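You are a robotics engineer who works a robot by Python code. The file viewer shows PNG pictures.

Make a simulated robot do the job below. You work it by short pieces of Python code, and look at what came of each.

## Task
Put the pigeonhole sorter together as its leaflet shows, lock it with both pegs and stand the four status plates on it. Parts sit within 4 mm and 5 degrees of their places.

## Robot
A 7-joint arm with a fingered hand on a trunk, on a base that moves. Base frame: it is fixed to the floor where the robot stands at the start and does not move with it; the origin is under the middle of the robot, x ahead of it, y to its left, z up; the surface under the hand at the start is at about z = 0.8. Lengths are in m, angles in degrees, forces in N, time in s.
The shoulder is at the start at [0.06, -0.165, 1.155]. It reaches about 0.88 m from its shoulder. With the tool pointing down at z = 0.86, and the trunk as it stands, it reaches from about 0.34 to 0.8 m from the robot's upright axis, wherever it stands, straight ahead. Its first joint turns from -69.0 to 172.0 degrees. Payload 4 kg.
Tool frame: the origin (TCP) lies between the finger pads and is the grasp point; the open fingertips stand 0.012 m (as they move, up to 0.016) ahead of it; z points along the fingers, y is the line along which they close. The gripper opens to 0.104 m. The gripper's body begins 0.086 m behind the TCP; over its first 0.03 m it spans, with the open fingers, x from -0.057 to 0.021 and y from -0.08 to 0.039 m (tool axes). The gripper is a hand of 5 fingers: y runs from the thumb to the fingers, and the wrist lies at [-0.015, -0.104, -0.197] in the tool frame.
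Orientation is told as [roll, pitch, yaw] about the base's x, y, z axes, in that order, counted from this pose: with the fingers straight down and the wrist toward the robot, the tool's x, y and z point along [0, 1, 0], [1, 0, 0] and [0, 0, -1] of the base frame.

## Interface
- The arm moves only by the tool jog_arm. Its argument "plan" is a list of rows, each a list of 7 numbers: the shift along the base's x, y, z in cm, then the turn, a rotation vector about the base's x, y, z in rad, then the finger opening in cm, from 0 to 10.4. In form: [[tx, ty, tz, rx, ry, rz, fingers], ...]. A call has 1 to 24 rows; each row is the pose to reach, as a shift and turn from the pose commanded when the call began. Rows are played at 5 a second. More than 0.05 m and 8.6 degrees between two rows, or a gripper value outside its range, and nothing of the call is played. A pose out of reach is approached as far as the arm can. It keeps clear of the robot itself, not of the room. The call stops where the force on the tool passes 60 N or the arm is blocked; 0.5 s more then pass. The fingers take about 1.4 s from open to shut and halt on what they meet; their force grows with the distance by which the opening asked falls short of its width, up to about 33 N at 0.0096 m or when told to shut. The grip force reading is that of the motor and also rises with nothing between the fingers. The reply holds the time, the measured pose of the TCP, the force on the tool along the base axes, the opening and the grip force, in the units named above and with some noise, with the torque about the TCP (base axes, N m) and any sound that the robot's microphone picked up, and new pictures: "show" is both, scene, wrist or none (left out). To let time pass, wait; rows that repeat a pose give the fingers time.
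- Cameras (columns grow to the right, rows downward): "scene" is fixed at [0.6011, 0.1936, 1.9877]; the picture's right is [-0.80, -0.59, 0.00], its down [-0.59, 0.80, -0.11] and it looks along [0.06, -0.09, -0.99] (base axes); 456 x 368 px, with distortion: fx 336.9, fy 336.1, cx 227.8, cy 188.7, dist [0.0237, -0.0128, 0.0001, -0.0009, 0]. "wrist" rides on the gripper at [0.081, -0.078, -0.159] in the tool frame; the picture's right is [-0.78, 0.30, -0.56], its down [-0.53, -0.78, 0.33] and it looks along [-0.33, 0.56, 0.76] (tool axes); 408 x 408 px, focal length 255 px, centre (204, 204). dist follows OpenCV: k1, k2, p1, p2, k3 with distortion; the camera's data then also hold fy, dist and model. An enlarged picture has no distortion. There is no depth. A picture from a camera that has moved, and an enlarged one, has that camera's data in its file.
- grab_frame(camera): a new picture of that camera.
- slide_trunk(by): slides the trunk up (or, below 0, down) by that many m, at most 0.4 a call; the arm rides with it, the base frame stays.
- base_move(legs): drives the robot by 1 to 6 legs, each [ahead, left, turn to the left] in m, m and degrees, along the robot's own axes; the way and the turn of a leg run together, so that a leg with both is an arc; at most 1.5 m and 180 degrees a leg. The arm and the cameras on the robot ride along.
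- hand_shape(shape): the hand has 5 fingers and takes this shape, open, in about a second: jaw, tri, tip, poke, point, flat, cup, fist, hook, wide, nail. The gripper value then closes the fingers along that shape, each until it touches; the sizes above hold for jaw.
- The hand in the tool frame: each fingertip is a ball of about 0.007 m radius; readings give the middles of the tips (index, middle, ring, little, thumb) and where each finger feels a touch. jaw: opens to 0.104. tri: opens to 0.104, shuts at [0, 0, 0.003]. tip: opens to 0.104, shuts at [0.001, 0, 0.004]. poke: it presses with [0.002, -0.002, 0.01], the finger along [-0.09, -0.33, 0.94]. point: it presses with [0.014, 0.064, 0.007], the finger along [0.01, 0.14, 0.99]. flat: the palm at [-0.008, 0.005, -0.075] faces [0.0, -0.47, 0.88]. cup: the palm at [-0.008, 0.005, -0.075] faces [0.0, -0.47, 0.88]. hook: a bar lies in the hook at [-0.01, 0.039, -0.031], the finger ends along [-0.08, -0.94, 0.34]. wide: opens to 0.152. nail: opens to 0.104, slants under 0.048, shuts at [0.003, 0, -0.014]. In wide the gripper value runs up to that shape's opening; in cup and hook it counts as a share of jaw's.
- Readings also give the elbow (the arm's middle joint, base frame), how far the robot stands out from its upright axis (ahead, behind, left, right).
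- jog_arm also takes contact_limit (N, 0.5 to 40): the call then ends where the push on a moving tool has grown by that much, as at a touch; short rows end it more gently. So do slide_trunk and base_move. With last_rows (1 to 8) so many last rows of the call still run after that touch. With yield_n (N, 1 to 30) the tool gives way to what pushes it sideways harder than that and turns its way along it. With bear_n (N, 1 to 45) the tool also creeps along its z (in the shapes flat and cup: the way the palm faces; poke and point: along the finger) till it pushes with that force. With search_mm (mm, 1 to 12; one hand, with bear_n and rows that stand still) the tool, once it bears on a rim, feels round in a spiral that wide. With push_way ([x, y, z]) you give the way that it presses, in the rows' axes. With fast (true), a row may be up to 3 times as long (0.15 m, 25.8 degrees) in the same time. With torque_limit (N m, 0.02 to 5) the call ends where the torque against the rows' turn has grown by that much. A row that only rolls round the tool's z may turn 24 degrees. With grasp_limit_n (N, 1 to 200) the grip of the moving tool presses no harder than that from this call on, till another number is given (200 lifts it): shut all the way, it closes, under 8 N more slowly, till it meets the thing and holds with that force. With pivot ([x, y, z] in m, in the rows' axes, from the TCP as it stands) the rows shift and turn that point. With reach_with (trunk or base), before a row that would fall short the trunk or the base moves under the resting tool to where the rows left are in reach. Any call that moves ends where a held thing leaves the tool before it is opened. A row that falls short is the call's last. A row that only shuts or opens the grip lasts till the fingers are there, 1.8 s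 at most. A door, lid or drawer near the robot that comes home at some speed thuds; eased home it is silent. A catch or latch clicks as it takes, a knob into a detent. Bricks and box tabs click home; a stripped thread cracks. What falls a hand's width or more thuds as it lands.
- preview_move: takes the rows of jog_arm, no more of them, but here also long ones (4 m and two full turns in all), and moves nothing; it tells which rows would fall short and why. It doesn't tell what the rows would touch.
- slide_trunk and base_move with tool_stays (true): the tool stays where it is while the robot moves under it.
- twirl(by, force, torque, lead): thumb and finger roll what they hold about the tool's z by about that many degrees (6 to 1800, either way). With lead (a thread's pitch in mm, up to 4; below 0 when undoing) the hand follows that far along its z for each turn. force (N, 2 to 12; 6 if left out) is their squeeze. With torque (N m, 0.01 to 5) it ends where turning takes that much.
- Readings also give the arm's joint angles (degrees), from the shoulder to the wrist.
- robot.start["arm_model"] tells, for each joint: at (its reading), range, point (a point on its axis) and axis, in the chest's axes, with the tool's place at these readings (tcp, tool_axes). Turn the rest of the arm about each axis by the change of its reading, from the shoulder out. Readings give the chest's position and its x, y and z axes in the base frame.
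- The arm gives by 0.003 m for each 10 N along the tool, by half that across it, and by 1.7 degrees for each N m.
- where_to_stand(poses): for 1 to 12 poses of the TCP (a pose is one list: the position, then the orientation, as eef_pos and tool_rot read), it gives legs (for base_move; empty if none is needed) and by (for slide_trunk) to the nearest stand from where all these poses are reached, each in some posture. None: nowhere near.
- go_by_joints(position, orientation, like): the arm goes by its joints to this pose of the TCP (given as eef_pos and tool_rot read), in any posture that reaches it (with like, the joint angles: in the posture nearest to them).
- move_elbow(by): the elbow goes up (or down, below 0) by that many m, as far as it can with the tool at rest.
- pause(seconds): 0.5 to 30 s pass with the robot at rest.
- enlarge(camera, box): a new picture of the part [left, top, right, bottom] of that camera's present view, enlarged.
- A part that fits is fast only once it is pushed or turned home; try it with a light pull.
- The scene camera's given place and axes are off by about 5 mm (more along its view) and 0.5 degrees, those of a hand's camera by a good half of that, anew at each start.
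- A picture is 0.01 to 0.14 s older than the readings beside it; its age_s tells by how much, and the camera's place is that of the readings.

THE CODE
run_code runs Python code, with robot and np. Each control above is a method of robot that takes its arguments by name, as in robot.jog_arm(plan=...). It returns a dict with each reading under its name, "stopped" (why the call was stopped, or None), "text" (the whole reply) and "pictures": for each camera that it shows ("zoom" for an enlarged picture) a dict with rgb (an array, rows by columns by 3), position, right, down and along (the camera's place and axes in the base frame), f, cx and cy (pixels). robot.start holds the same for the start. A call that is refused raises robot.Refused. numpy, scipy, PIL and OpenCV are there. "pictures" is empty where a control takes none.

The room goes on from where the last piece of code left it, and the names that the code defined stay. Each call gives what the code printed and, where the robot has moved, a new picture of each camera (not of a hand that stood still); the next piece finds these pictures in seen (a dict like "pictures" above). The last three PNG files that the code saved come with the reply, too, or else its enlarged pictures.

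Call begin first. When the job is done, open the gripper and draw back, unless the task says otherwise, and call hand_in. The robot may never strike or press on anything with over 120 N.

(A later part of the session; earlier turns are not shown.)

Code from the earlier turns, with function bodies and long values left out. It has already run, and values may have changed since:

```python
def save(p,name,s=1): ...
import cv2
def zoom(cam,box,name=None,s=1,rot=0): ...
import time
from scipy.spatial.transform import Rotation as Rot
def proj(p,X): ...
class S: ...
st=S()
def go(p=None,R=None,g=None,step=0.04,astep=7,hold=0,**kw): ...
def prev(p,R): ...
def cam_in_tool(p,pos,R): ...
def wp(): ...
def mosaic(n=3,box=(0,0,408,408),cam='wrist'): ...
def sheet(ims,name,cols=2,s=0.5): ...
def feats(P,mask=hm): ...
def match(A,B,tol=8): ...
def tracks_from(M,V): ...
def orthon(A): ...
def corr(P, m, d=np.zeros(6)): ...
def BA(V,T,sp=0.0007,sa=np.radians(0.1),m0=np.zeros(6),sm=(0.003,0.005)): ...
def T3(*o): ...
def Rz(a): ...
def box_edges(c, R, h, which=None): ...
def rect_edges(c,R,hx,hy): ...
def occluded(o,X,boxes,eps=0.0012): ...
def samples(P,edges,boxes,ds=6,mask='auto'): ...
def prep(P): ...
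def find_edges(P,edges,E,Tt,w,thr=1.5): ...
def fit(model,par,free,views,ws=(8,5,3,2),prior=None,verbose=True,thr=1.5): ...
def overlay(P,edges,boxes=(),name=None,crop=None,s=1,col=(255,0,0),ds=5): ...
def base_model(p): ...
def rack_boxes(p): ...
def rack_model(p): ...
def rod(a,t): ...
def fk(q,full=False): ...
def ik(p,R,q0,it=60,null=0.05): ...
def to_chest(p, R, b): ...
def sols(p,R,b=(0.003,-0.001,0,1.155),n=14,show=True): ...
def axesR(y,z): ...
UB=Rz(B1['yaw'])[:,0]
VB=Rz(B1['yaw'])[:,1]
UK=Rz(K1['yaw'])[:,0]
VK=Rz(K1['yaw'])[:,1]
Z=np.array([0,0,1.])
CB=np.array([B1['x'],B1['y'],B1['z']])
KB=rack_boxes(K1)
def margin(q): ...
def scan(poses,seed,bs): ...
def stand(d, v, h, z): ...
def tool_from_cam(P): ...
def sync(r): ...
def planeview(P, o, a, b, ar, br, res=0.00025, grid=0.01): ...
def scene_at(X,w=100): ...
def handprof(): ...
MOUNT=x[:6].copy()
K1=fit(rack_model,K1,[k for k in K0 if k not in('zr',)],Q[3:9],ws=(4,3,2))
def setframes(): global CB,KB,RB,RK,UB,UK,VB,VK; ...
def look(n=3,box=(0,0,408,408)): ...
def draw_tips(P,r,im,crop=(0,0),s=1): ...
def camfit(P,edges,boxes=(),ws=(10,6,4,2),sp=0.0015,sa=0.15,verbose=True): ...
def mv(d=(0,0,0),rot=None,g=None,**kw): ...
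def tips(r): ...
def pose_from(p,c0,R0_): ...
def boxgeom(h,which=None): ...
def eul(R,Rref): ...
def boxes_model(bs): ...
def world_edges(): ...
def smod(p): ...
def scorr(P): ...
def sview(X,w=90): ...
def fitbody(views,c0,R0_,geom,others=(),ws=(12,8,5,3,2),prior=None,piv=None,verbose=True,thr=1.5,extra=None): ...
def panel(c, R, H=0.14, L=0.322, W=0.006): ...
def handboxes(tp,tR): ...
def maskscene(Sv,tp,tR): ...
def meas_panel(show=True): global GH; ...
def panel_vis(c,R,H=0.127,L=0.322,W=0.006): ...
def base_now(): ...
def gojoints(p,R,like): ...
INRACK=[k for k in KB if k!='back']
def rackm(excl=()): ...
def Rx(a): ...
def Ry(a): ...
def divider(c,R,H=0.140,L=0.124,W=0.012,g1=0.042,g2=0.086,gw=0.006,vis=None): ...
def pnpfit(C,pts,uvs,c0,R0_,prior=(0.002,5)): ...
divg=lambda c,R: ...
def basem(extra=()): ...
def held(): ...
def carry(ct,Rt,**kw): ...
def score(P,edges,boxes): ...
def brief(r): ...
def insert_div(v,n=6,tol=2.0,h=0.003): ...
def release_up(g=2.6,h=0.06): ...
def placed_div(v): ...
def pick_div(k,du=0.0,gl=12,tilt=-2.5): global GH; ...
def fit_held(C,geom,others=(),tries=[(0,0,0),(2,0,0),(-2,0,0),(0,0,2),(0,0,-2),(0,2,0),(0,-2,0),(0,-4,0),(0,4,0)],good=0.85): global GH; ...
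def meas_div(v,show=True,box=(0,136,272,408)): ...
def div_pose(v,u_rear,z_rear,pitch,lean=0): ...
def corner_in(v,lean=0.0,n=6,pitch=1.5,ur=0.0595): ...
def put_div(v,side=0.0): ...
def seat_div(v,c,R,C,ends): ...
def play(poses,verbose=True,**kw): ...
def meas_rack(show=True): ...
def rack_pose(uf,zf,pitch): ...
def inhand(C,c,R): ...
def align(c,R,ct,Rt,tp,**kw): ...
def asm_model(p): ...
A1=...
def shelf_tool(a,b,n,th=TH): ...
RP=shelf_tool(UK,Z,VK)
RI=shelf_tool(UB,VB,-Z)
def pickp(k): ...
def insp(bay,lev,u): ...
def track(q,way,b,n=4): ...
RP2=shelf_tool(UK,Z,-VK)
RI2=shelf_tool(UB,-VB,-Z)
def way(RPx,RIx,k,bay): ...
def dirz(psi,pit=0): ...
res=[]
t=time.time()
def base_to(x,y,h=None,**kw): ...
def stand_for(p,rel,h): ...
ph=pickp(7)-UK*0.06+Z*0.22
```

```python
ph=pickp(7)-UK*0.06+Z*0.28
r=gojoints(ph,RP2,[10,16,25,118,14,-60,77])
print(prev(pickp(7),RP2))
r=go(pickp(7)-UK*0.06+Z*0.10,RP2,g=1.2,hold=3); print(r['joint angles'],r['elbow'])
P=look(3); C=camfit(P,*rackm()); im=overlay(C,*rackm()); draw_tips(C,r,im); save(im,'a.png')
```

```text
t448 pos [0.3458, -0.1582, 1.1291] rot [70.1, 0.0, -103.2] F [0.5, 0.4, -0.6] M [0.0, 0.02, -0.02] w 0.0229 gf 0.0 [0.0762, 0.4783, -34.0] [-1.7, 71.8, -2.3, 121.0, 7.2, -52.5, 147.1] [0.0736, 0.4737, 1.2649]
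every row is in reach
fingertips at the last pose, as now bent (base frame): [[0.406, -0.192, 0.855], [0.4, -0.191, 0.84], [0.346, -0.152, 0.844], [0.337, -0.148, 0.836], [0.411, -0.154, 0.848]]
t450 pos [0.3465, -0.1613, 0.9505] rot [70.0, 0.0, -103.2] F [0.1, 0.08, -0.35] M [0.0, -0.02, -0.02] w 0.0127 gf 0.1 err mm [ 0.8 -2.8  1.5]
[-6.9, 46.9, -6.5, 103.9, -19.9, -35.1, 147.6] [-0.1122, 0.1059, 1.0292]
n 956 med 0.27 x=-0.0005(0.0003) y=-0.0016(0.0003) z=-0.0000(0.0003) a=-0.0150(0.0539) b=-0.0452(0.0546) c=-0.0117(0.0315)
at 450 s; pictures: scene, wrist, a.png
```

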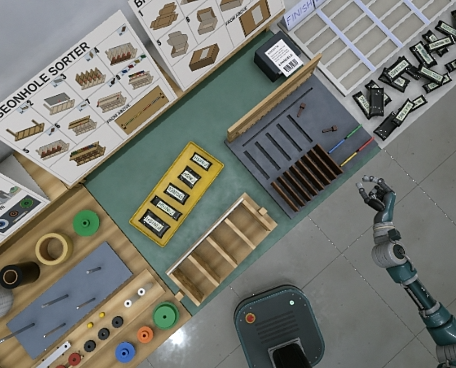

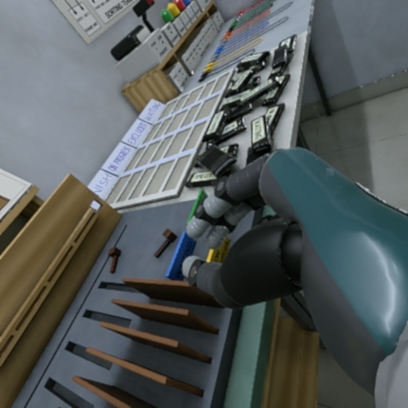

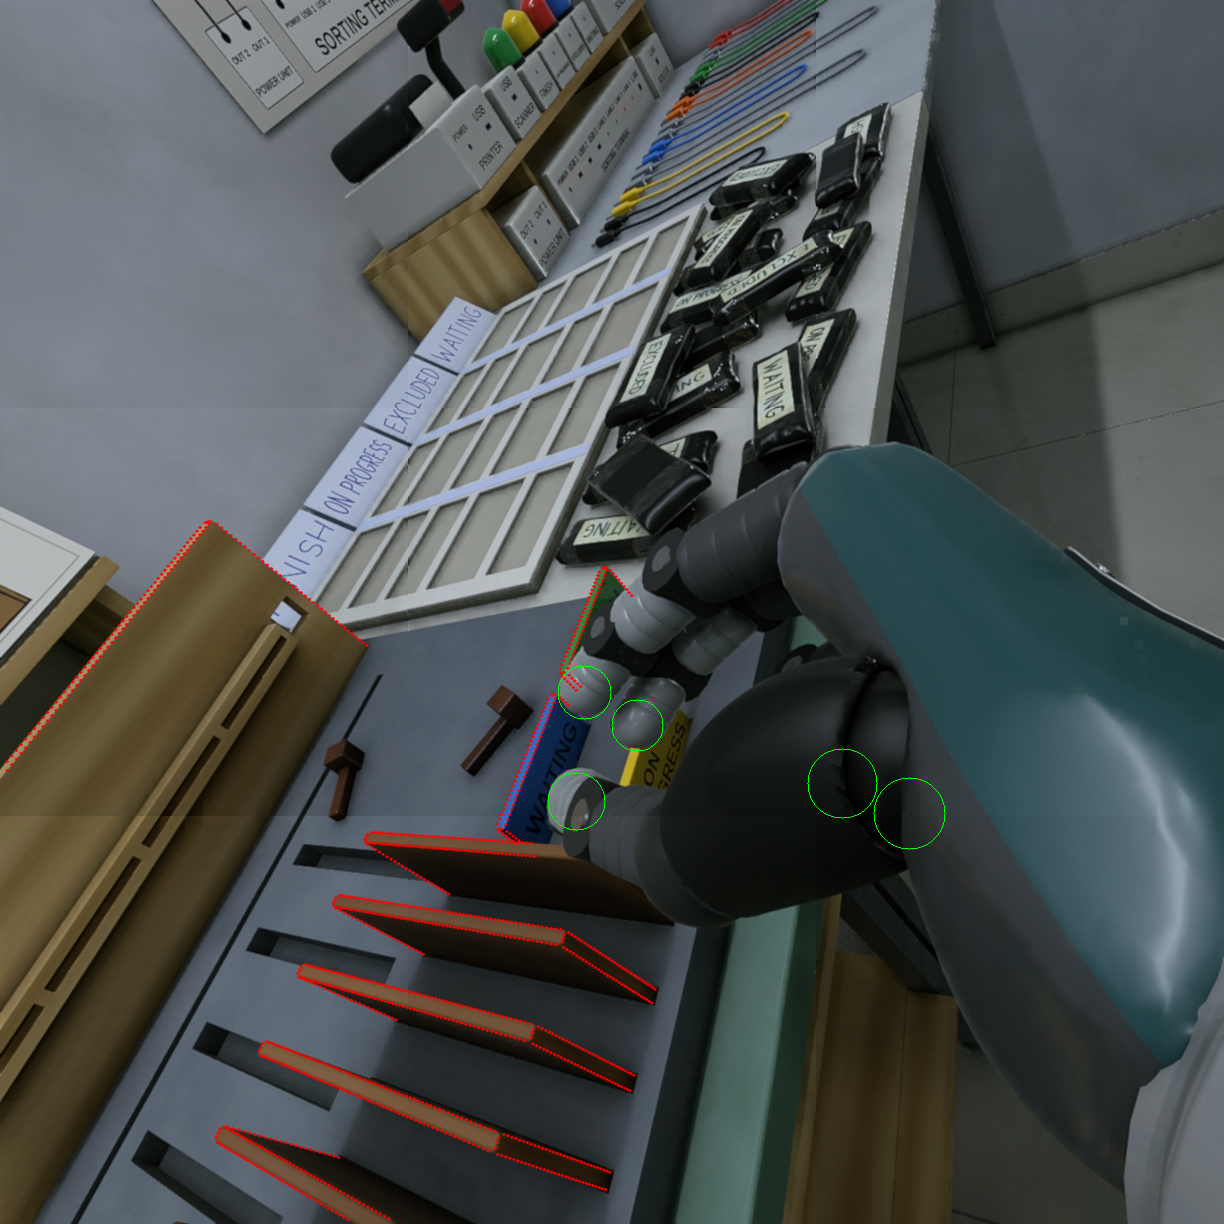

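```python
r=robot.move_elbow(by=-0.08); sync(r); print(r['elbow'])
def shelf_front(k,z=0.849): c=KB['s%d'%k][0]; return np.array([c[0],c[1],z])-UK*0.0634
pf=shelf_front(7,0.855)
r=go(pf-UK*0.025,RP2,step=0.02,hold=2,contact_limit=4); print(r['joint angles'],r['fingertips'])
P=look(3); C=camfit(P,*rackm()); im=overlay(C,*rackm()); draw_tips(C,r,im); save(im,'a.png'); print((C['tp']-pf)@RK,eul(C['tR'],RP2))
save(sview(pf,60),'b.png',1.5)
```

```text
t451 pos [0.3468, -0.1609, 0.9502] rot [70.0, 0.0, -103.0] F [0.2, 0.1, 0.4] M [-0.01, 0.02, 0.02] w 0.0127 gf 0.1 [0.0762, 0.4783, -34.0] [-5.3, 23.3, 13.0, 104.0, 1.7, -30.8, 100.7] [0.0747, 0.4742, 1.2622]
[-0.053, 0.199, 0.9541]
t456 pos [0.3745, -0.1642, 0.8535] rot [70.0, 0.2, -103.3] F [0.21, -0.09, 0.01] M [0.0, -0.03, -0.02] w 0.0127 gf 0.1 err mm [-0.4  1.1 -1.5]
[-0.1, 15.0, 12.3, 85.1, -4.6, -14.8, 97.6] [[0.0081, 0.0131, 0.004], [-0.0094, 0.0131, 0.0035], [-0.0247, -0.0067, -0.0551], [-0.0363, -0.0084, -0.0619], [0.0005, -0.0138, 0.0027]]
n 1411 med 0.35 x=0.0004(0.0001) y=0.0010(0.0001) z=-0.0001(0.0002) a=0.0792(0.0337) b=-0.0521(0.0438) c=-0.0193(0.0226)
[-0.0254  0.0017 -0.0007] [-0.03 -0.01  0.08]
at 456 s; pictures: scene, wrist, a.png, b.png
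```

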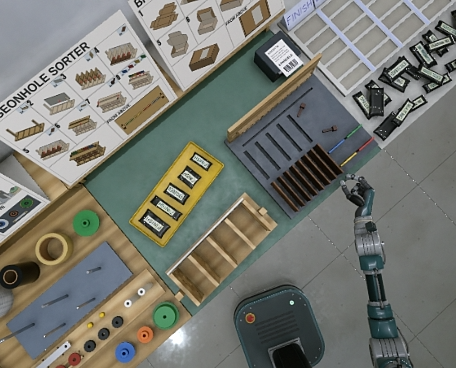

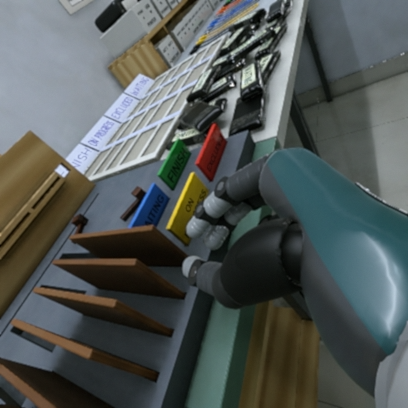

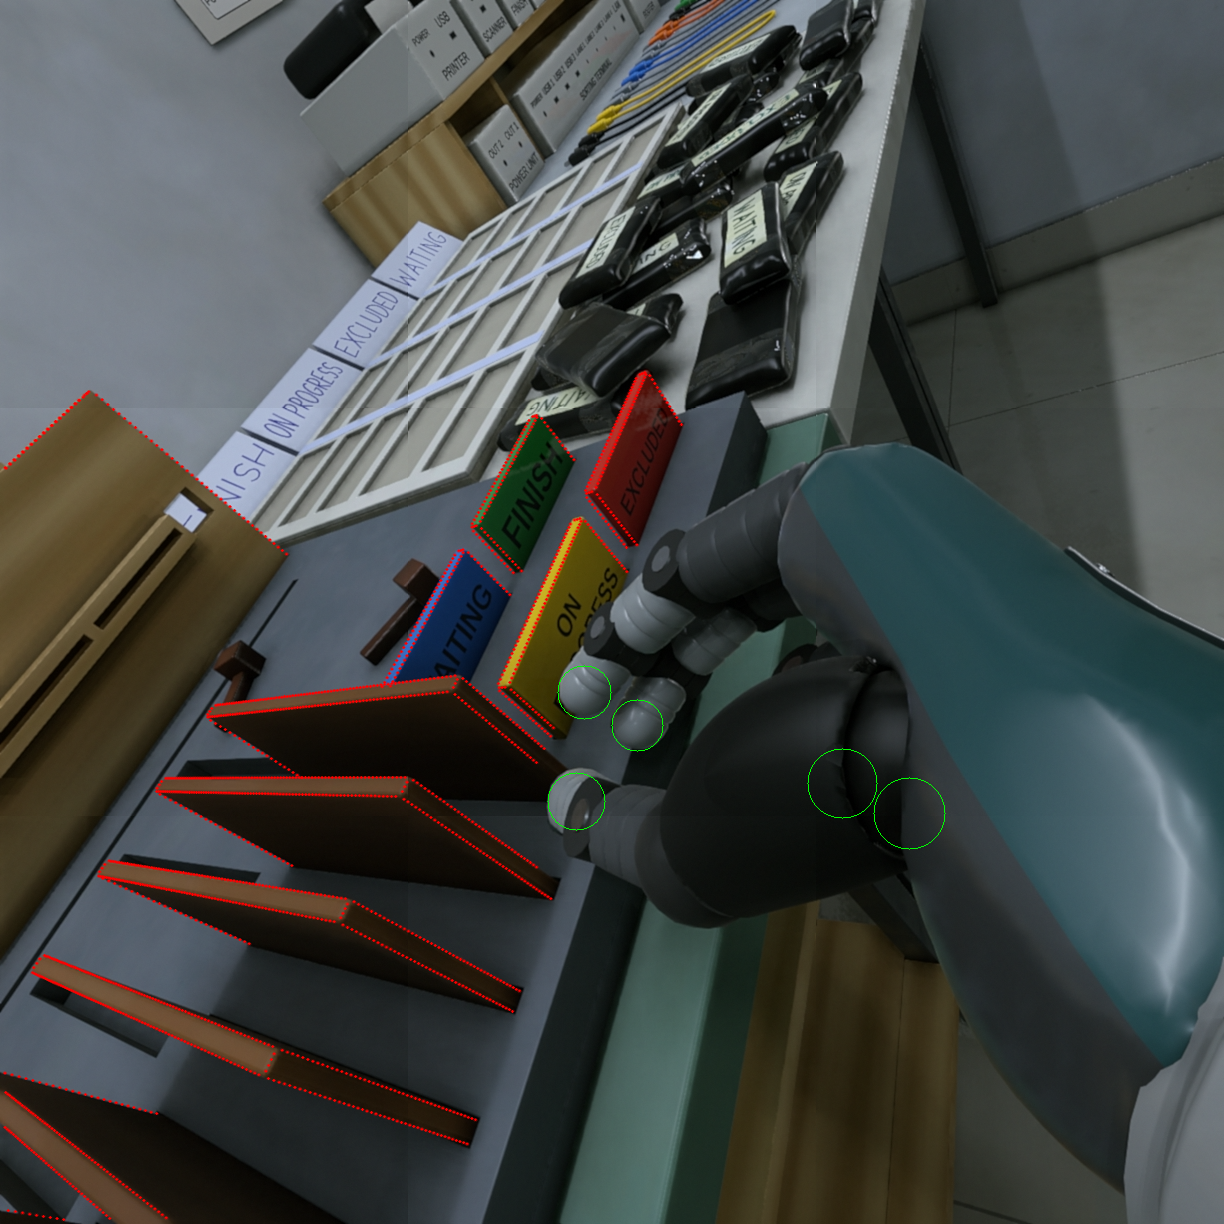

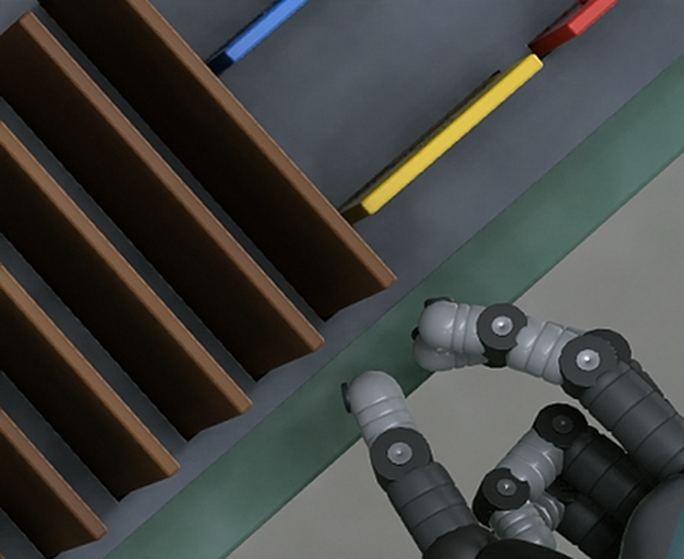

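```python
d=(C['tp']-pf)@RK
r=mv(RK@(np.array([-0.014,-0.0015,0])-d),g=0.95,hold=5); print(r['fingertips'])
r=mv(UK*0.0195,step=0.002,contact_limit=2.5,hold=2)
P=look(3); C=camfit(P,*rackm()); print((C['tp']-pf)@RK); save(sview(pf,60),'b.png',1.5); overlay(C,*rackm(),name='a.png',crop=(100,500,900,1100),s=1.3); print(r.get('touch'))
```

```text
t457 pos [0.3823, -0.1712, 0.8529] rot [69.9, 0.2, -103.3] F [-0.27, 0.28, -0.1] M [0.01, -0.02, 0.0] w 0.0078 gf 0.0 err mm [-3.  -0.2 -2.8]
[[0.0076, 0.0115, 0.0045], [-0.0091, 0.0114, 0.0028], [-0.0247, -0.0067, -0.0551], [-0.0371, -0.0084, -0.0622], [0.0004, -0.0121, 0.0033]]
t460 pos [0.4014, -0.1742, 0.8528] rot [69.9, 0.2, -103.3] F [0.07, -0.09, 0.29] M [0.03, 0.0, 0.02] w 0.0079 gf 0.0 err mm [-2.9  1.3 -2.9]
n 1434 med 0.38 x=-0.0003(0.0001) y=0.0006(0.0001) z=-0.0013(0.0001) a=0.0353(0.0323) b=-0.0556(0.0433) c=0.0991(0.0190)
[ 0.0045 -0.002   0.0008]
None
at 460 s; pictures: scene, wrist, b.png, a.png
```

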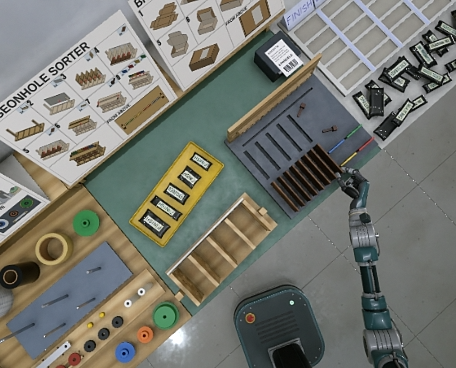

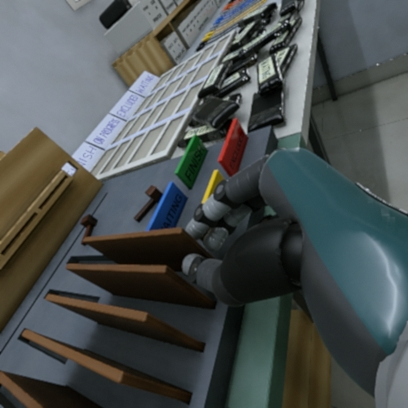

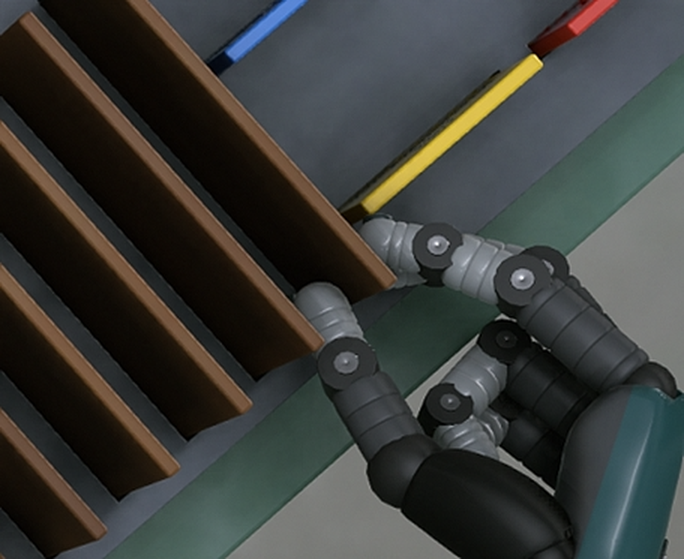

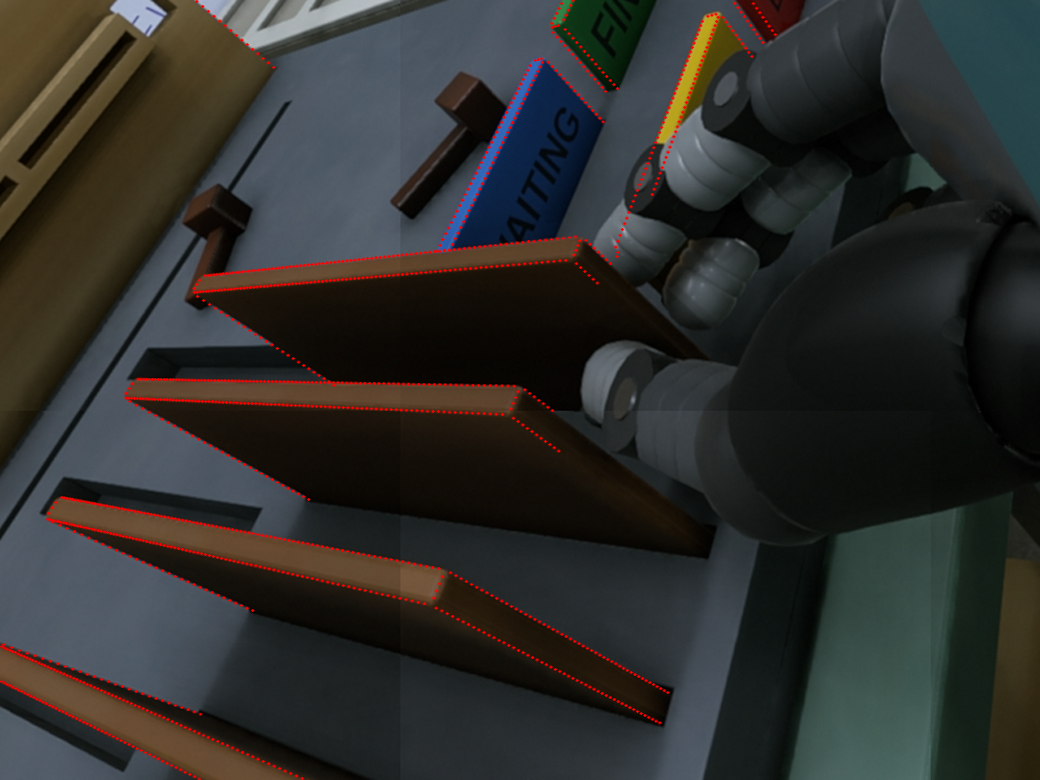

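```python
r=mv(UK*0.0025,step=0.001,contact_limit=2.5,hold=1)
r=mv(VK*0.0015,g=0,hold=5,grasp_limit_n=15); print(r['fingertips'],r.get('touch'))
P=look(3); C=camfit(P,*rackm(),verbose=False); print((C['tp']-pf)@RK)
SH=np.array([0.06335,0.0024,0.0356])   # half sizes: length, thickness, width
shg=boxgeom(SH)
cs=np.array([*KB['s7'][0][:2],K1['sz']-SH[2]]); GH=inhand(C,cs,RK); INRACK.remove('s7')
r=mv(Z*0.02,step=0.002,contact_limit=5,hold=1)
r=mv(Z*0.07,step=0.008,contact_limit=5,hold=2); print(r['fingertips'],r.get('touch'))
P=look(3); c,R=fit_held(P,shg); print('pinch',(P['tp']-c)@R,eul(R,RK)); overlay(P,*shg(c,R),name='a.png',crop=(100,500,900,1100),s=1.3,ds=10);
```

```text
t461 pos [0.4036, -0.175, 0.8531] rot [69.9, 0.2, -103.3] F [-0.6, 0.0, 0.8] M [-0.01, 0.03, 0.01] w 0.0079 gf 0.0 err mm [-3.1  1.  -2.6]
t463 pos [0.4042, -0.1743, 0.8541] rot [69.9, 0.2, -103.3] F [-0.15, 0.46, 0.08] M [0.02, -0.01, 0.0] w 0.0000 gf 15.1 err mm [-2.8  0.3 -1.6]
[[0.0095, 0.006, 0.0043], [-0.0079, 0.0069, 0.003], [-0.0252, -0.0069, -0.0616], [-0.0363, -0.0077, -0.0683], [-0.0005, -0.0083, 0.004]] [[0.0091, 0.0014, 0.0046], [-0.0086, 0.0022, 0.0029], None, None, [0.0003, -0.003, 0.0034]]
[ 0.0072 -0.0008  0.0012]
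t465 pos [0.4039, -0.173, 0.8741] rot [69.9, 0.2, -103.3] F [0.1, -1.2, 0.5] M [0.01, 0.06, 0.01] w 0.0000 gf 14.9 err mm [-3.1  1.6 -1.6]
t469 pos [0.4039, -0.1741, 0.9446] rot [69.9, 0.2, -103.3] F [0.13, -0.01, -0.56] M [0.01, 0.01, 0.02] w 0.0000 gf 15.2 err mm [-3.1  0.5 -1.1]
[[0.0091, 0.0065, 0.0034], [-0.0079, 0.0069, 0.003], [-0.0244, -0.0053, -0.0648], [-0.0366, -0.0047, -0.0696], [-0.0005, -0.0083, 0.004]] [[0.0088, 0.0017, 0.0044], [-0.0082, 0.0019, 0.0023], None, None, [-0.0001, -0.0033, 0.0027]]
sc 0.97 pinch [-0.0559 -0.0006  0.0073] [-0.69  2.72  1.39]
at 469 s; pictures: scene, wrist, a.png
```

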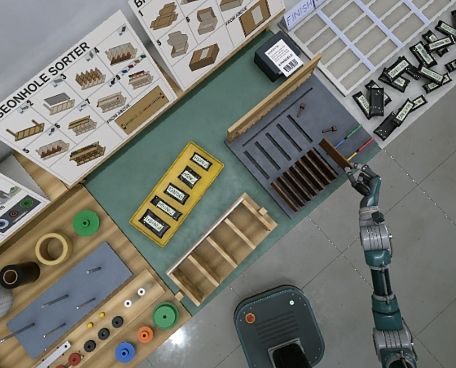

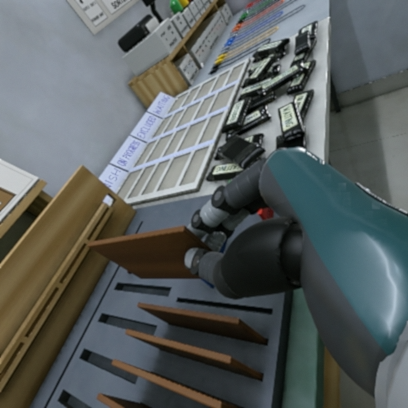

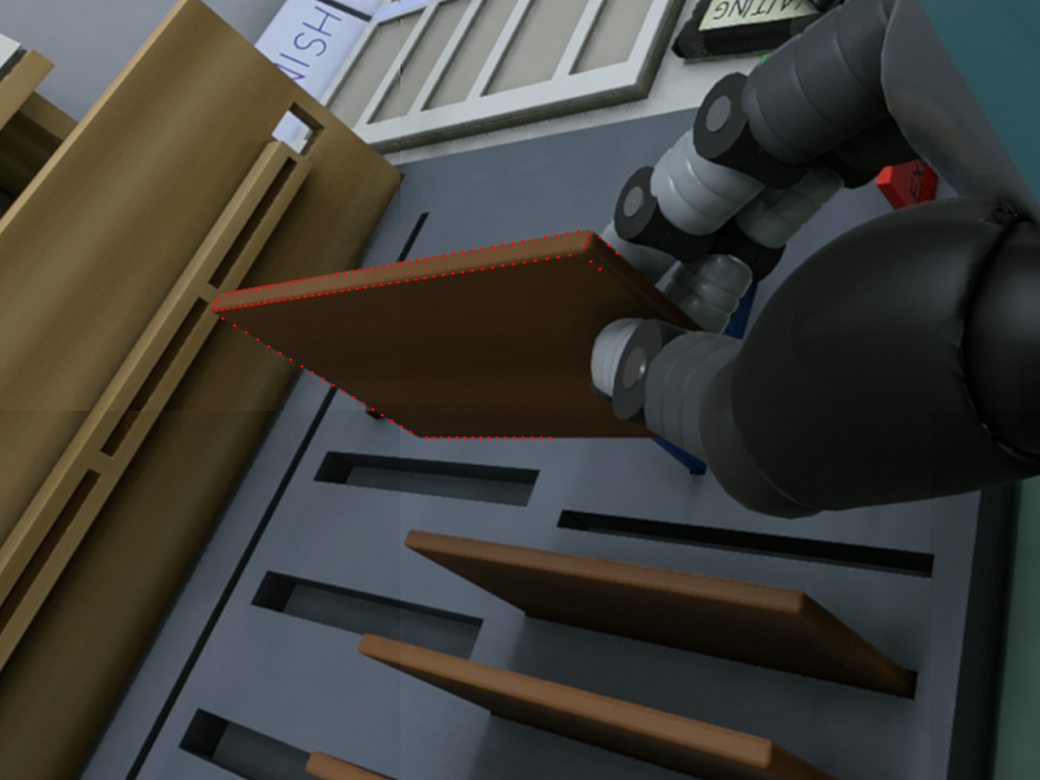

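```python
# shelf axes when level: x=u, y (rack +v, thumb side) = up, z (rack up) = -v
RS=np.array([UB,Z,-VB]).T; print(np.linalg.det(RS))
def shelf_c(bay,lev,ulead):  # centre for a given u of the leading edge
    return CB+VB*(1.5-bay)*A1['pitch']+Z*(A1['g1'],A1['g2'])[lev]+UB*(ulead-SH[0])
def to_bay(bay,lev):
    sx,sy,sh=stand_for(insp(bay,lev,-0.06),(0.68,-0.27),-34)
    bx,by,bh=st.last['robot x, y, heading']; off=np.array([bx-sx,by-sy,0])
    ct=shelf_c(bay,lev,-0.062-0.075); ct[2]=0.97
    tR=RS@GH[1].T; tp=ct+off-tR@GH[0]
    t=prev(tp,tR); print(t.split('\n')[0])
    if not t.startswith('every'): raise Exception('reach')
    r=go(tp,tR,step=0.02,astep=5); print(r['joint angles'])
    r=base_to(sx,sy,sh)
    ct=shelf_c(bay,lev,-0.062-0.06); ct[2]=0.95; r=carry(ct,RS,step=0.02)
    r=carry(shelf_c(bay,lev,-0.062-0.03),RS,step=0.015,hold=2); print(r['joint angles'])
to_bay(3,0)
P=look(3); save(P,'a.png'); save(sview(st.p+UB*0.08,90),'b.png',1.5)
```

```text
0.9999999999999998
every row is in reach
t473 pos [0.291, -0.1031, 0.9677] rot [-42.6, 88.5, 146.3] F [0.3, -0.3, 0.8] M [0.03, 0.05, 0.01] w 0.0000 gf 15.0 err mm [-2.8  1.  -1.7]
[-0.1, 30.6, 31.7, 97.1, 74.7, -87.4, 121.5]
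t475 pos [0.2918, 0.1795, 0.9682] rot [-42.3, 88.6, 146.5] F [-0.2, 0.1, -0.3] M [0.01, -0.01, 0.02] w 0.0000 gf 14.9 [0.0749, 0.7628, -34.0] [-0.2, 30.6, 31.7, 97.2, 74.6, -87.3, 121.6] [0.0751, 0.7561, 1.2627]
t476 pos [0.3111, 0.1819, 0.9463] rot [-46.0, 88.4, 142.8] F [0.0, 0.3, 0.3] M [0.01, 0.02, 0.02] w 0.0000 gf 14.9 err mm [-0.4 -0.5 -3.1]
t478 pos [0.341, 0.1787, 0.8623] rot [-47.2, 88.4, 141.6] F [0.15, -0.46, -0.69] M [0.03, 0.0, -0.02] w 0.0000 gf 15.3 err mm [-0.2  0.8 -2.6]
[4.8, 24.8, 23.3, 81.1, 69.3, -76.9, 109.4]
at 478 s; pictures: scene, wrist, a.png, b.png
```

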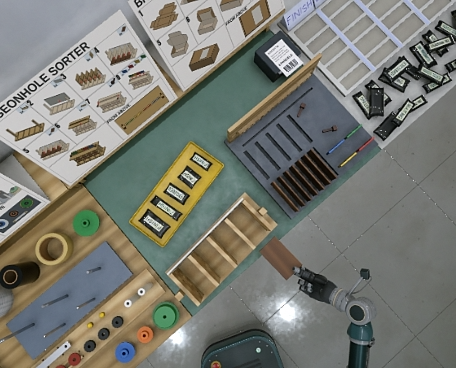

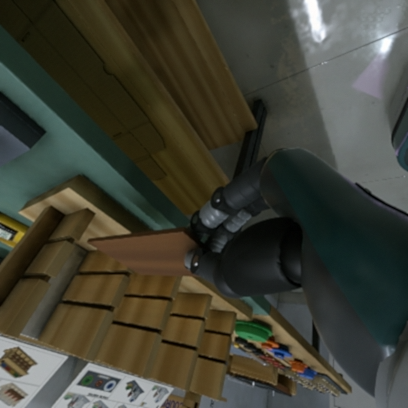

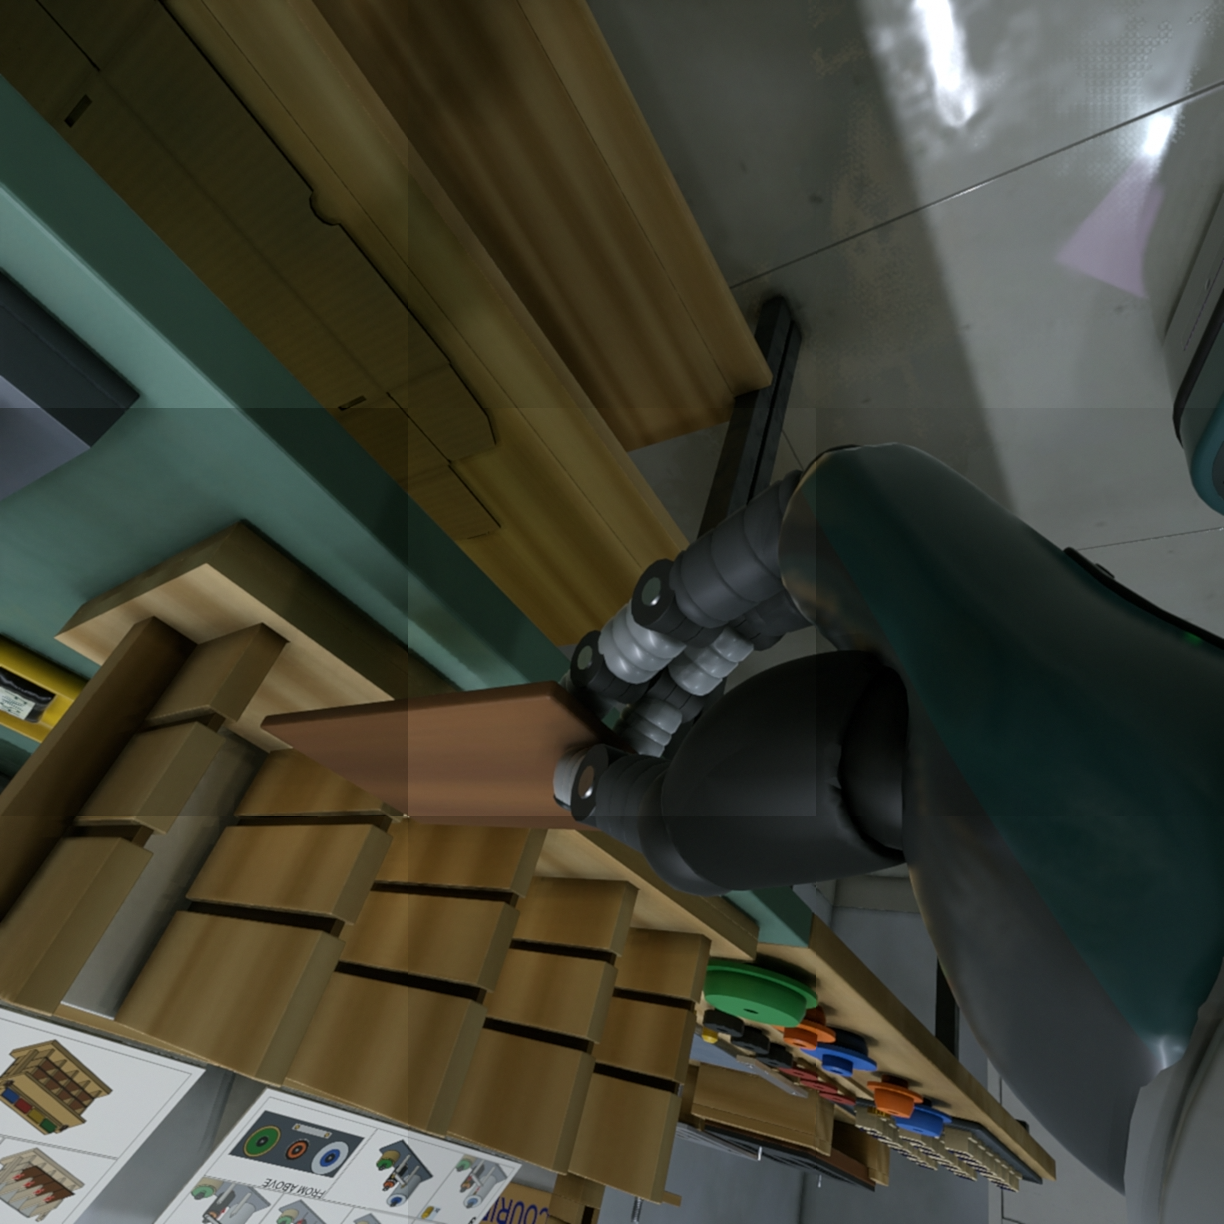

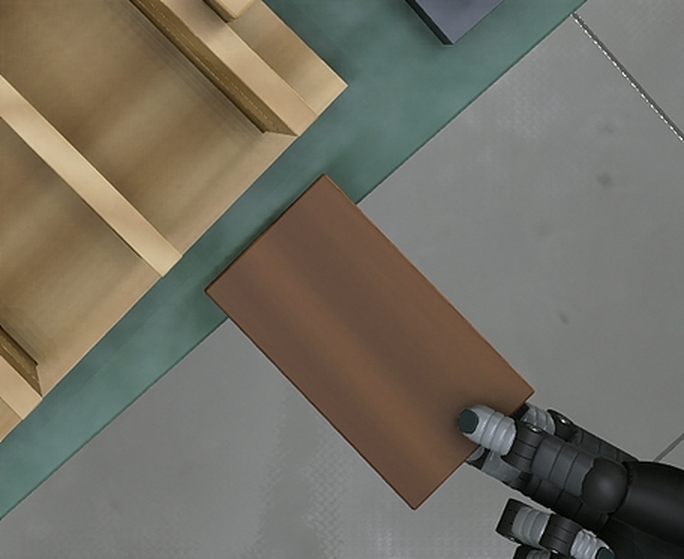

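```python
SHELVES=[]
def asm(extra=()):
    e,b=asm_model(A1); return e,b+SHELVES+list(extra)
def shg2(c,R,L=None,Wd=None,T=None):
    h=np.array([(L or SH[0]*2)/2,(T or SH[1]*2)/2,(Wd or SH[2]*2)/2]); return box_edges(c,R,h),[(c,R,h)]
def scene_mask_hand(Sv,tp,tR):
    m=np.full(Sv['rgb'].shape[:2],255,np.uint8)
    for c,h in [((0,-0.02,-0.005),(0.012,0.02,0.018)),((-0.017,0,-0.07),(0.045,0.055,0.05)),((0,0.015,-0.012),(0.019,0.015,0.012))]:
        pts=proj(Sv,[tp+tR@(np.array(c)+np.array(h)*[a,b,d]) for a in(-1,1) for b in(-1,1) for d in(-1,1)])
        cv2.fillConvexPoly(m,cv2.convexHull(pts.astype(np.int32)),0)
    Sv['mask']=m; return Sv
def meas_shelf(bay,lev,show=True,extra=None):
    global GH
    P=look(3,(0,136,272,408)); c0=P['tp']+P['tR']@GH[0]; R0_=P['tR']@GH[1]
    C=camfit(P,*asm(shg2(c0,R0_)[1]),verbose=False); c0=C['tp']+C['tR']@GH[0]; R0_=C['tR']@GH[1]
    Sv=scene_mask_hand(sview(c0+UB*0.02,72),C['tp'],C['tR']); oth=asm()[1]; best=None
    for a in [(0,0,0),(0,0,2),(0,0,-2),(0,0,-4),(0,0,4),(3,0,0),(-3,0,0),(0,3,0),(0,-3,0)]:
        dR=R0_@Rot.from_rotvec(np.radians(a)).as_matrix()@R0_.T
        o=fitbody([C,Sv],C['tp']+dR@(c0-C['tp']),orthon(dR@R0_),shg2,oth,ws=(8,5,3,2),prior=dict(x=0.001,y=0.001,z=0.001,a=3,b=3,c=3),piv=C['tp'],verbose=bool(extra),extra=extra)
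        c,R=o[:2]; e,b=shg2(c,R,**(o[2] if extra else {})); s=min(score(C,e,b+oth),score(Sv,e,b+oth))
        if best is None or s>best[0]+0.02: best=(s,c,R,e,b)
        if s>0.8: break
    s,c,R,e,b=best; GH=inhand(C,c,R)
    o=shelf_c(bay,lev,SH[0]-0.062)
    co=np.array([(c+R@[SH[0],0,sg*SH[2]]-o)@RB+[0,sg*SH[2],0] for sg in (-1,1)])*1000   # left, right leading corner
    rot=np.degrees(Rot.from_matrix(R@RS.T).as_rotvec())@RB
    print('sc %.2f lead L'%s,co[0].round(1),'R',co[1].round(1),'rot(u,v,z)',rot.round(2),'pinch',((C['tp']-c)@R*1000).round(1))
    if show:
        ea,ba=asm(b); overlay(C,e+ea,ba,name='a.png',ds=12,crop=(100,200,700,600),s=2); overlay(Sv,e+ea,ba,name='b.png',s=1.5,ds=10)
    return c,R,C,co,rot
c,R,C,co,rot=meas_shelf(3,0,extra=dict(L=0.1267,Wd=0.0712,T=0.0048))
```

```text
n 231 med 0.24 x=-0.0000(0.0002) y=-0.0000(0.0002) z=-0.0000(0.0003) a=-0.6479(0.4019) b=-0.5215(0.1510) c=-1.1807(0.1423) L=0.1273(0.0004) Wd=0.0727(0.0002) T=0.0028(0.0003)
n 262 med 0.20 x=0.0005(0.0002) y=0.0000(0.0002) z=0.0008(0.0003) a=0.8130(0.5730) b=-0.1769(0.1728) c=-1.1409(0.1274) L=0.1273(0.0004) Wd=0.0725(0.0002) T=0.0035(0.0003)
n 361 med 0.16 x=-0.0002(0.0002) y=0.0001(0.0002) z=0.0002(0.0002) a=-1.2442(0.1675) b=-0.4578(0.0988) c=-1.3170(0.1277) L=0.1269(0.0003) Wd=0.0727(0.0002) T=0.0039(0.0001)
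sc 0.98 lead L [-26.6  -0.2  -0.7] R [-28.3  -0.1   0.7] rot(u,v,z) [-1.11  1.31 -1.42] pinch [-55.7  -0.8   7.4]
at 478 s; pictures: a.png, b.png
```

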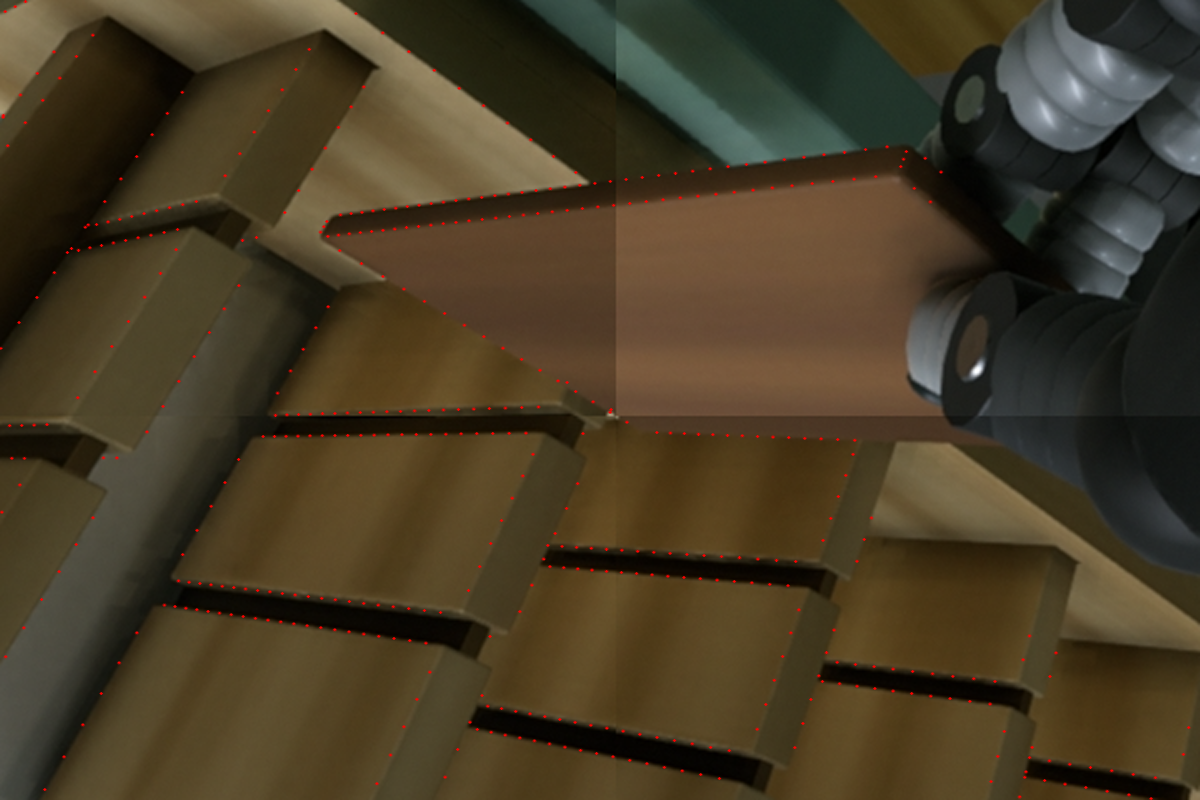

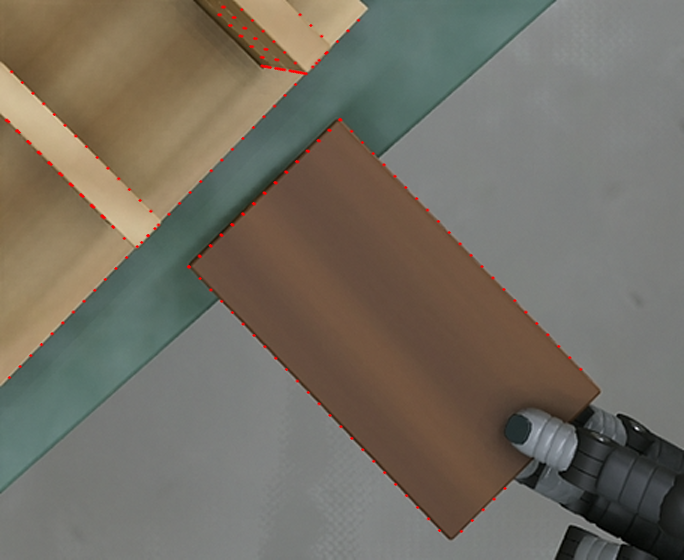

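```python
SH=np.array([0.0635,0.0022,0.0364])
r=align(c,R,shelf_c(3,0,-0.062-0.012),RS,C['tp'],step=0.005,hold=2)
c,R,C,co,rot=meas_shelf(3,0)
r=align(c,R,shelf_c(3,0,-0.062-0.004),RS,C['tp'],step=0.003,hold=2)
c,R,C,co,rot=meas_shelf(3,0)
def zoom_at(X,w=50):
    p=corr(wp(),MOUNT); u,v=proj(p,X)[0]; l=int(np.clip(u-w/2,0,408-w));t=int(np.clip(v-w/2,0,408-w)); return zoom('wrist',[l,t,l+w,t+w])
def corners(c,R,name='c.png'): sheet([zoom_at(c+R@[SH[0],0,sg*SH[2]]) for sg in (1,-1)],name,s=1.5)
corners(c,R)
```

```text
t479 pos [0.355, 0.1717, 0.8593] rot [-102.8, 87.9, 87.4] F [-0.18, -0.02, -0.5] M [-0.02, 0.01, 0.0] w 0.0000 gf 15.0 err mm [-1.  -1.2 -2.7]
sc 0.95 lead L [-12.7  -0.7  -1. ] R [-12.8  -0.7  -0.6] rot(u,v,z) [-0.31 -0.02 -0.07] pinch [-55.4  -0.5   7.4]
t481 pos [0.3635, 0.1733, 0.8607] rot [-102.9, 87.8, 87.2] F [0.17, 0.0, -0.49] M [0.0, 0.03, 0.04] w 0.0000 gf 15.1 err mm [-1.3  1.1 -2.1]
sc 0.95 lead L [-4.6 -1.  -1.1] R [-5.4 -1.  -0.8] rot(u,v,z) [-0.25  0.06 -0.66] pinch [-55.2  -0.5   7.6]
at 481 s; pictures: scene, wrist, a.png, b.png, c.png
```

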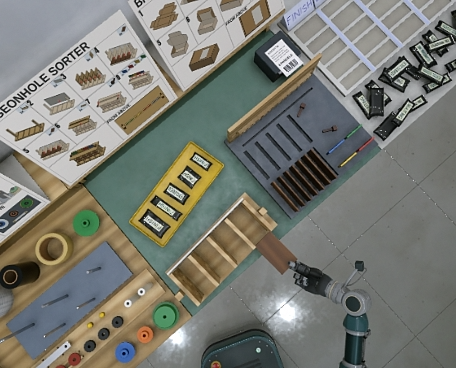

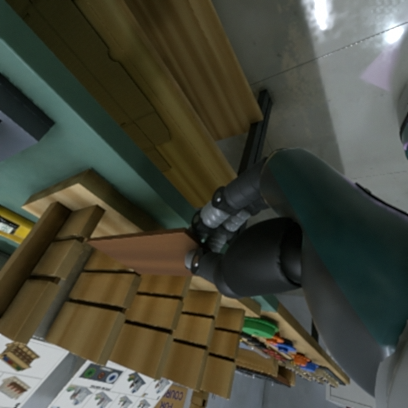

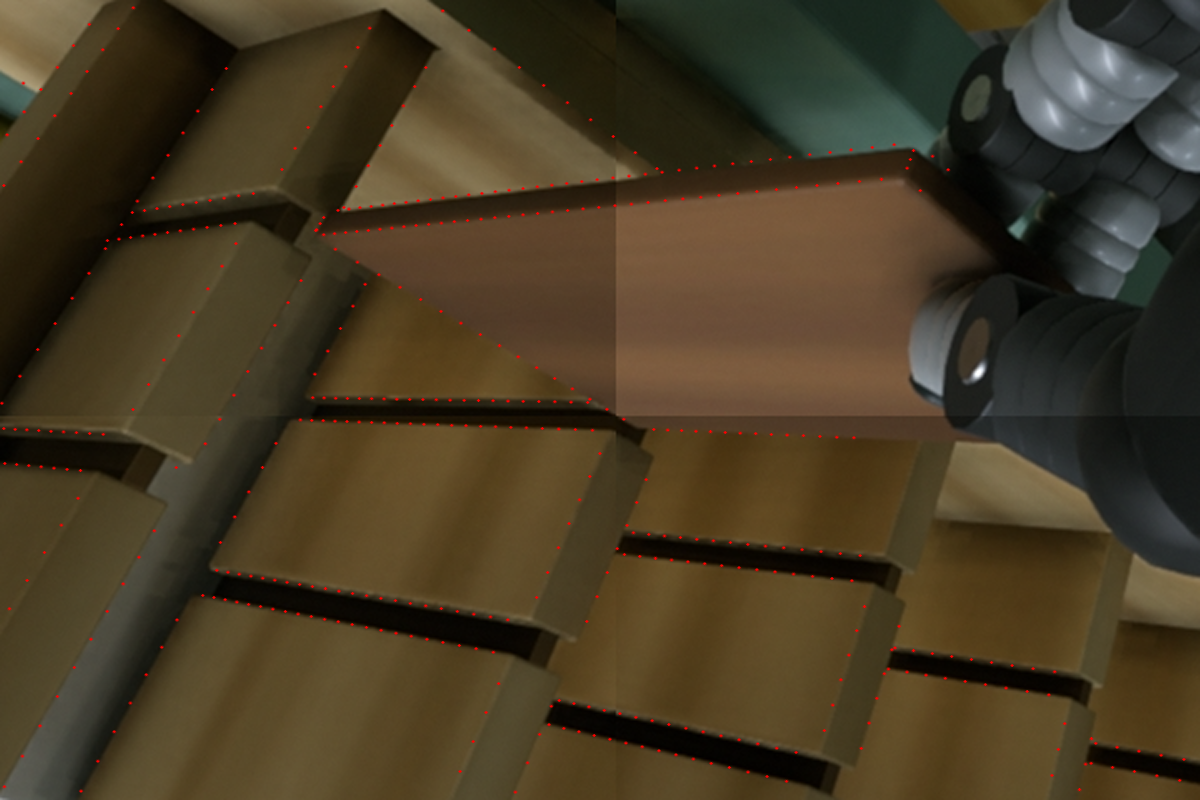

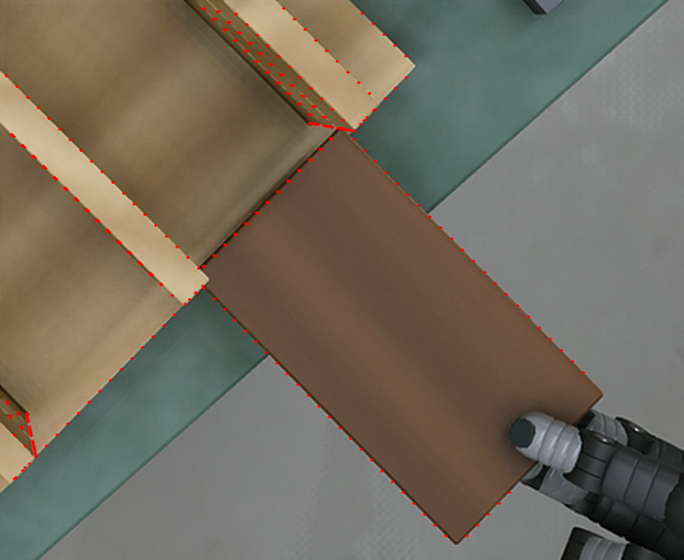

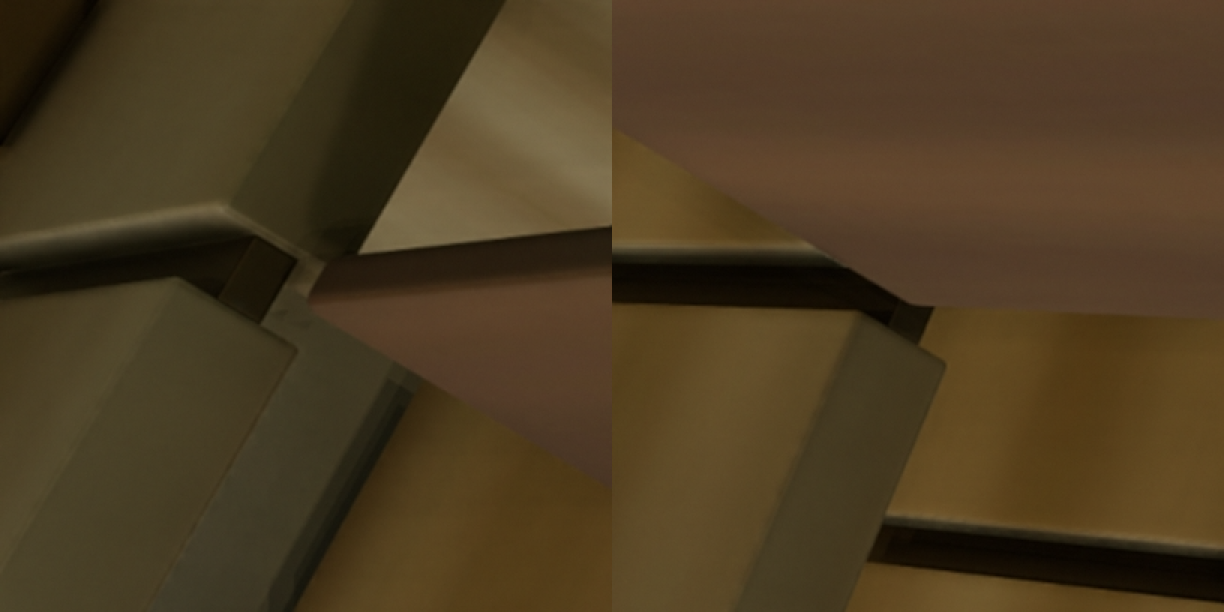

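```python
r=align(c,R,shelf_c(3,0,-0.062-0.002),RS,C['tp'],step=0.003,hold=2)
c,R,C,co,rot=meas_shelf(3,0)
r=mv(-VB*co[:,1].mean()/1000-Z*co[:,2].mean()/1000,hold=1,verbose=False)
r=mv(UB*0.010,step=0.001,contact_limit=2.5,hold=1)
c,R,C,co,rot=meas_shelf(3,0); corners(c,R)
```

```text
t482 pos [0.3671, 0.1701, 0.8598] rot [-104.7, 87.7, 86.3] F [-0.03, 0.58, -0.53] M [0.03, 0.02, 0.0] w 0.0000 gf 14.5 err mm [-0.7 -1.2 -3.7]
sc 0.99 lead L [-2.3 -0.3 -0.2] R [-2.2 -0.3 -0.2] rot(u,v,z) [0.02 0.14 0.06] pinch [-55.3  -0.7   7.5]
t485 pos [0.3784, 0.1696, 0.8603] rot [-105.1, 87.6, 85.8] F [0.4, -0.3, 0.5] M [0.02, 0.0, -0.03] w 0.0000 gf 14.9 err mm [ 0.7 -0.5 -3.4]
sc 0.98 lead L [ 8.8  0.5 -0. ] R [ 8.9  0.5 -0.3] rot(u,v,z) [0.2  0.21 0.04] pinch [-55.1  -0.5   7.8]
at 485 s; pictures: scene, wrist, a.png, b.png, c.png
```

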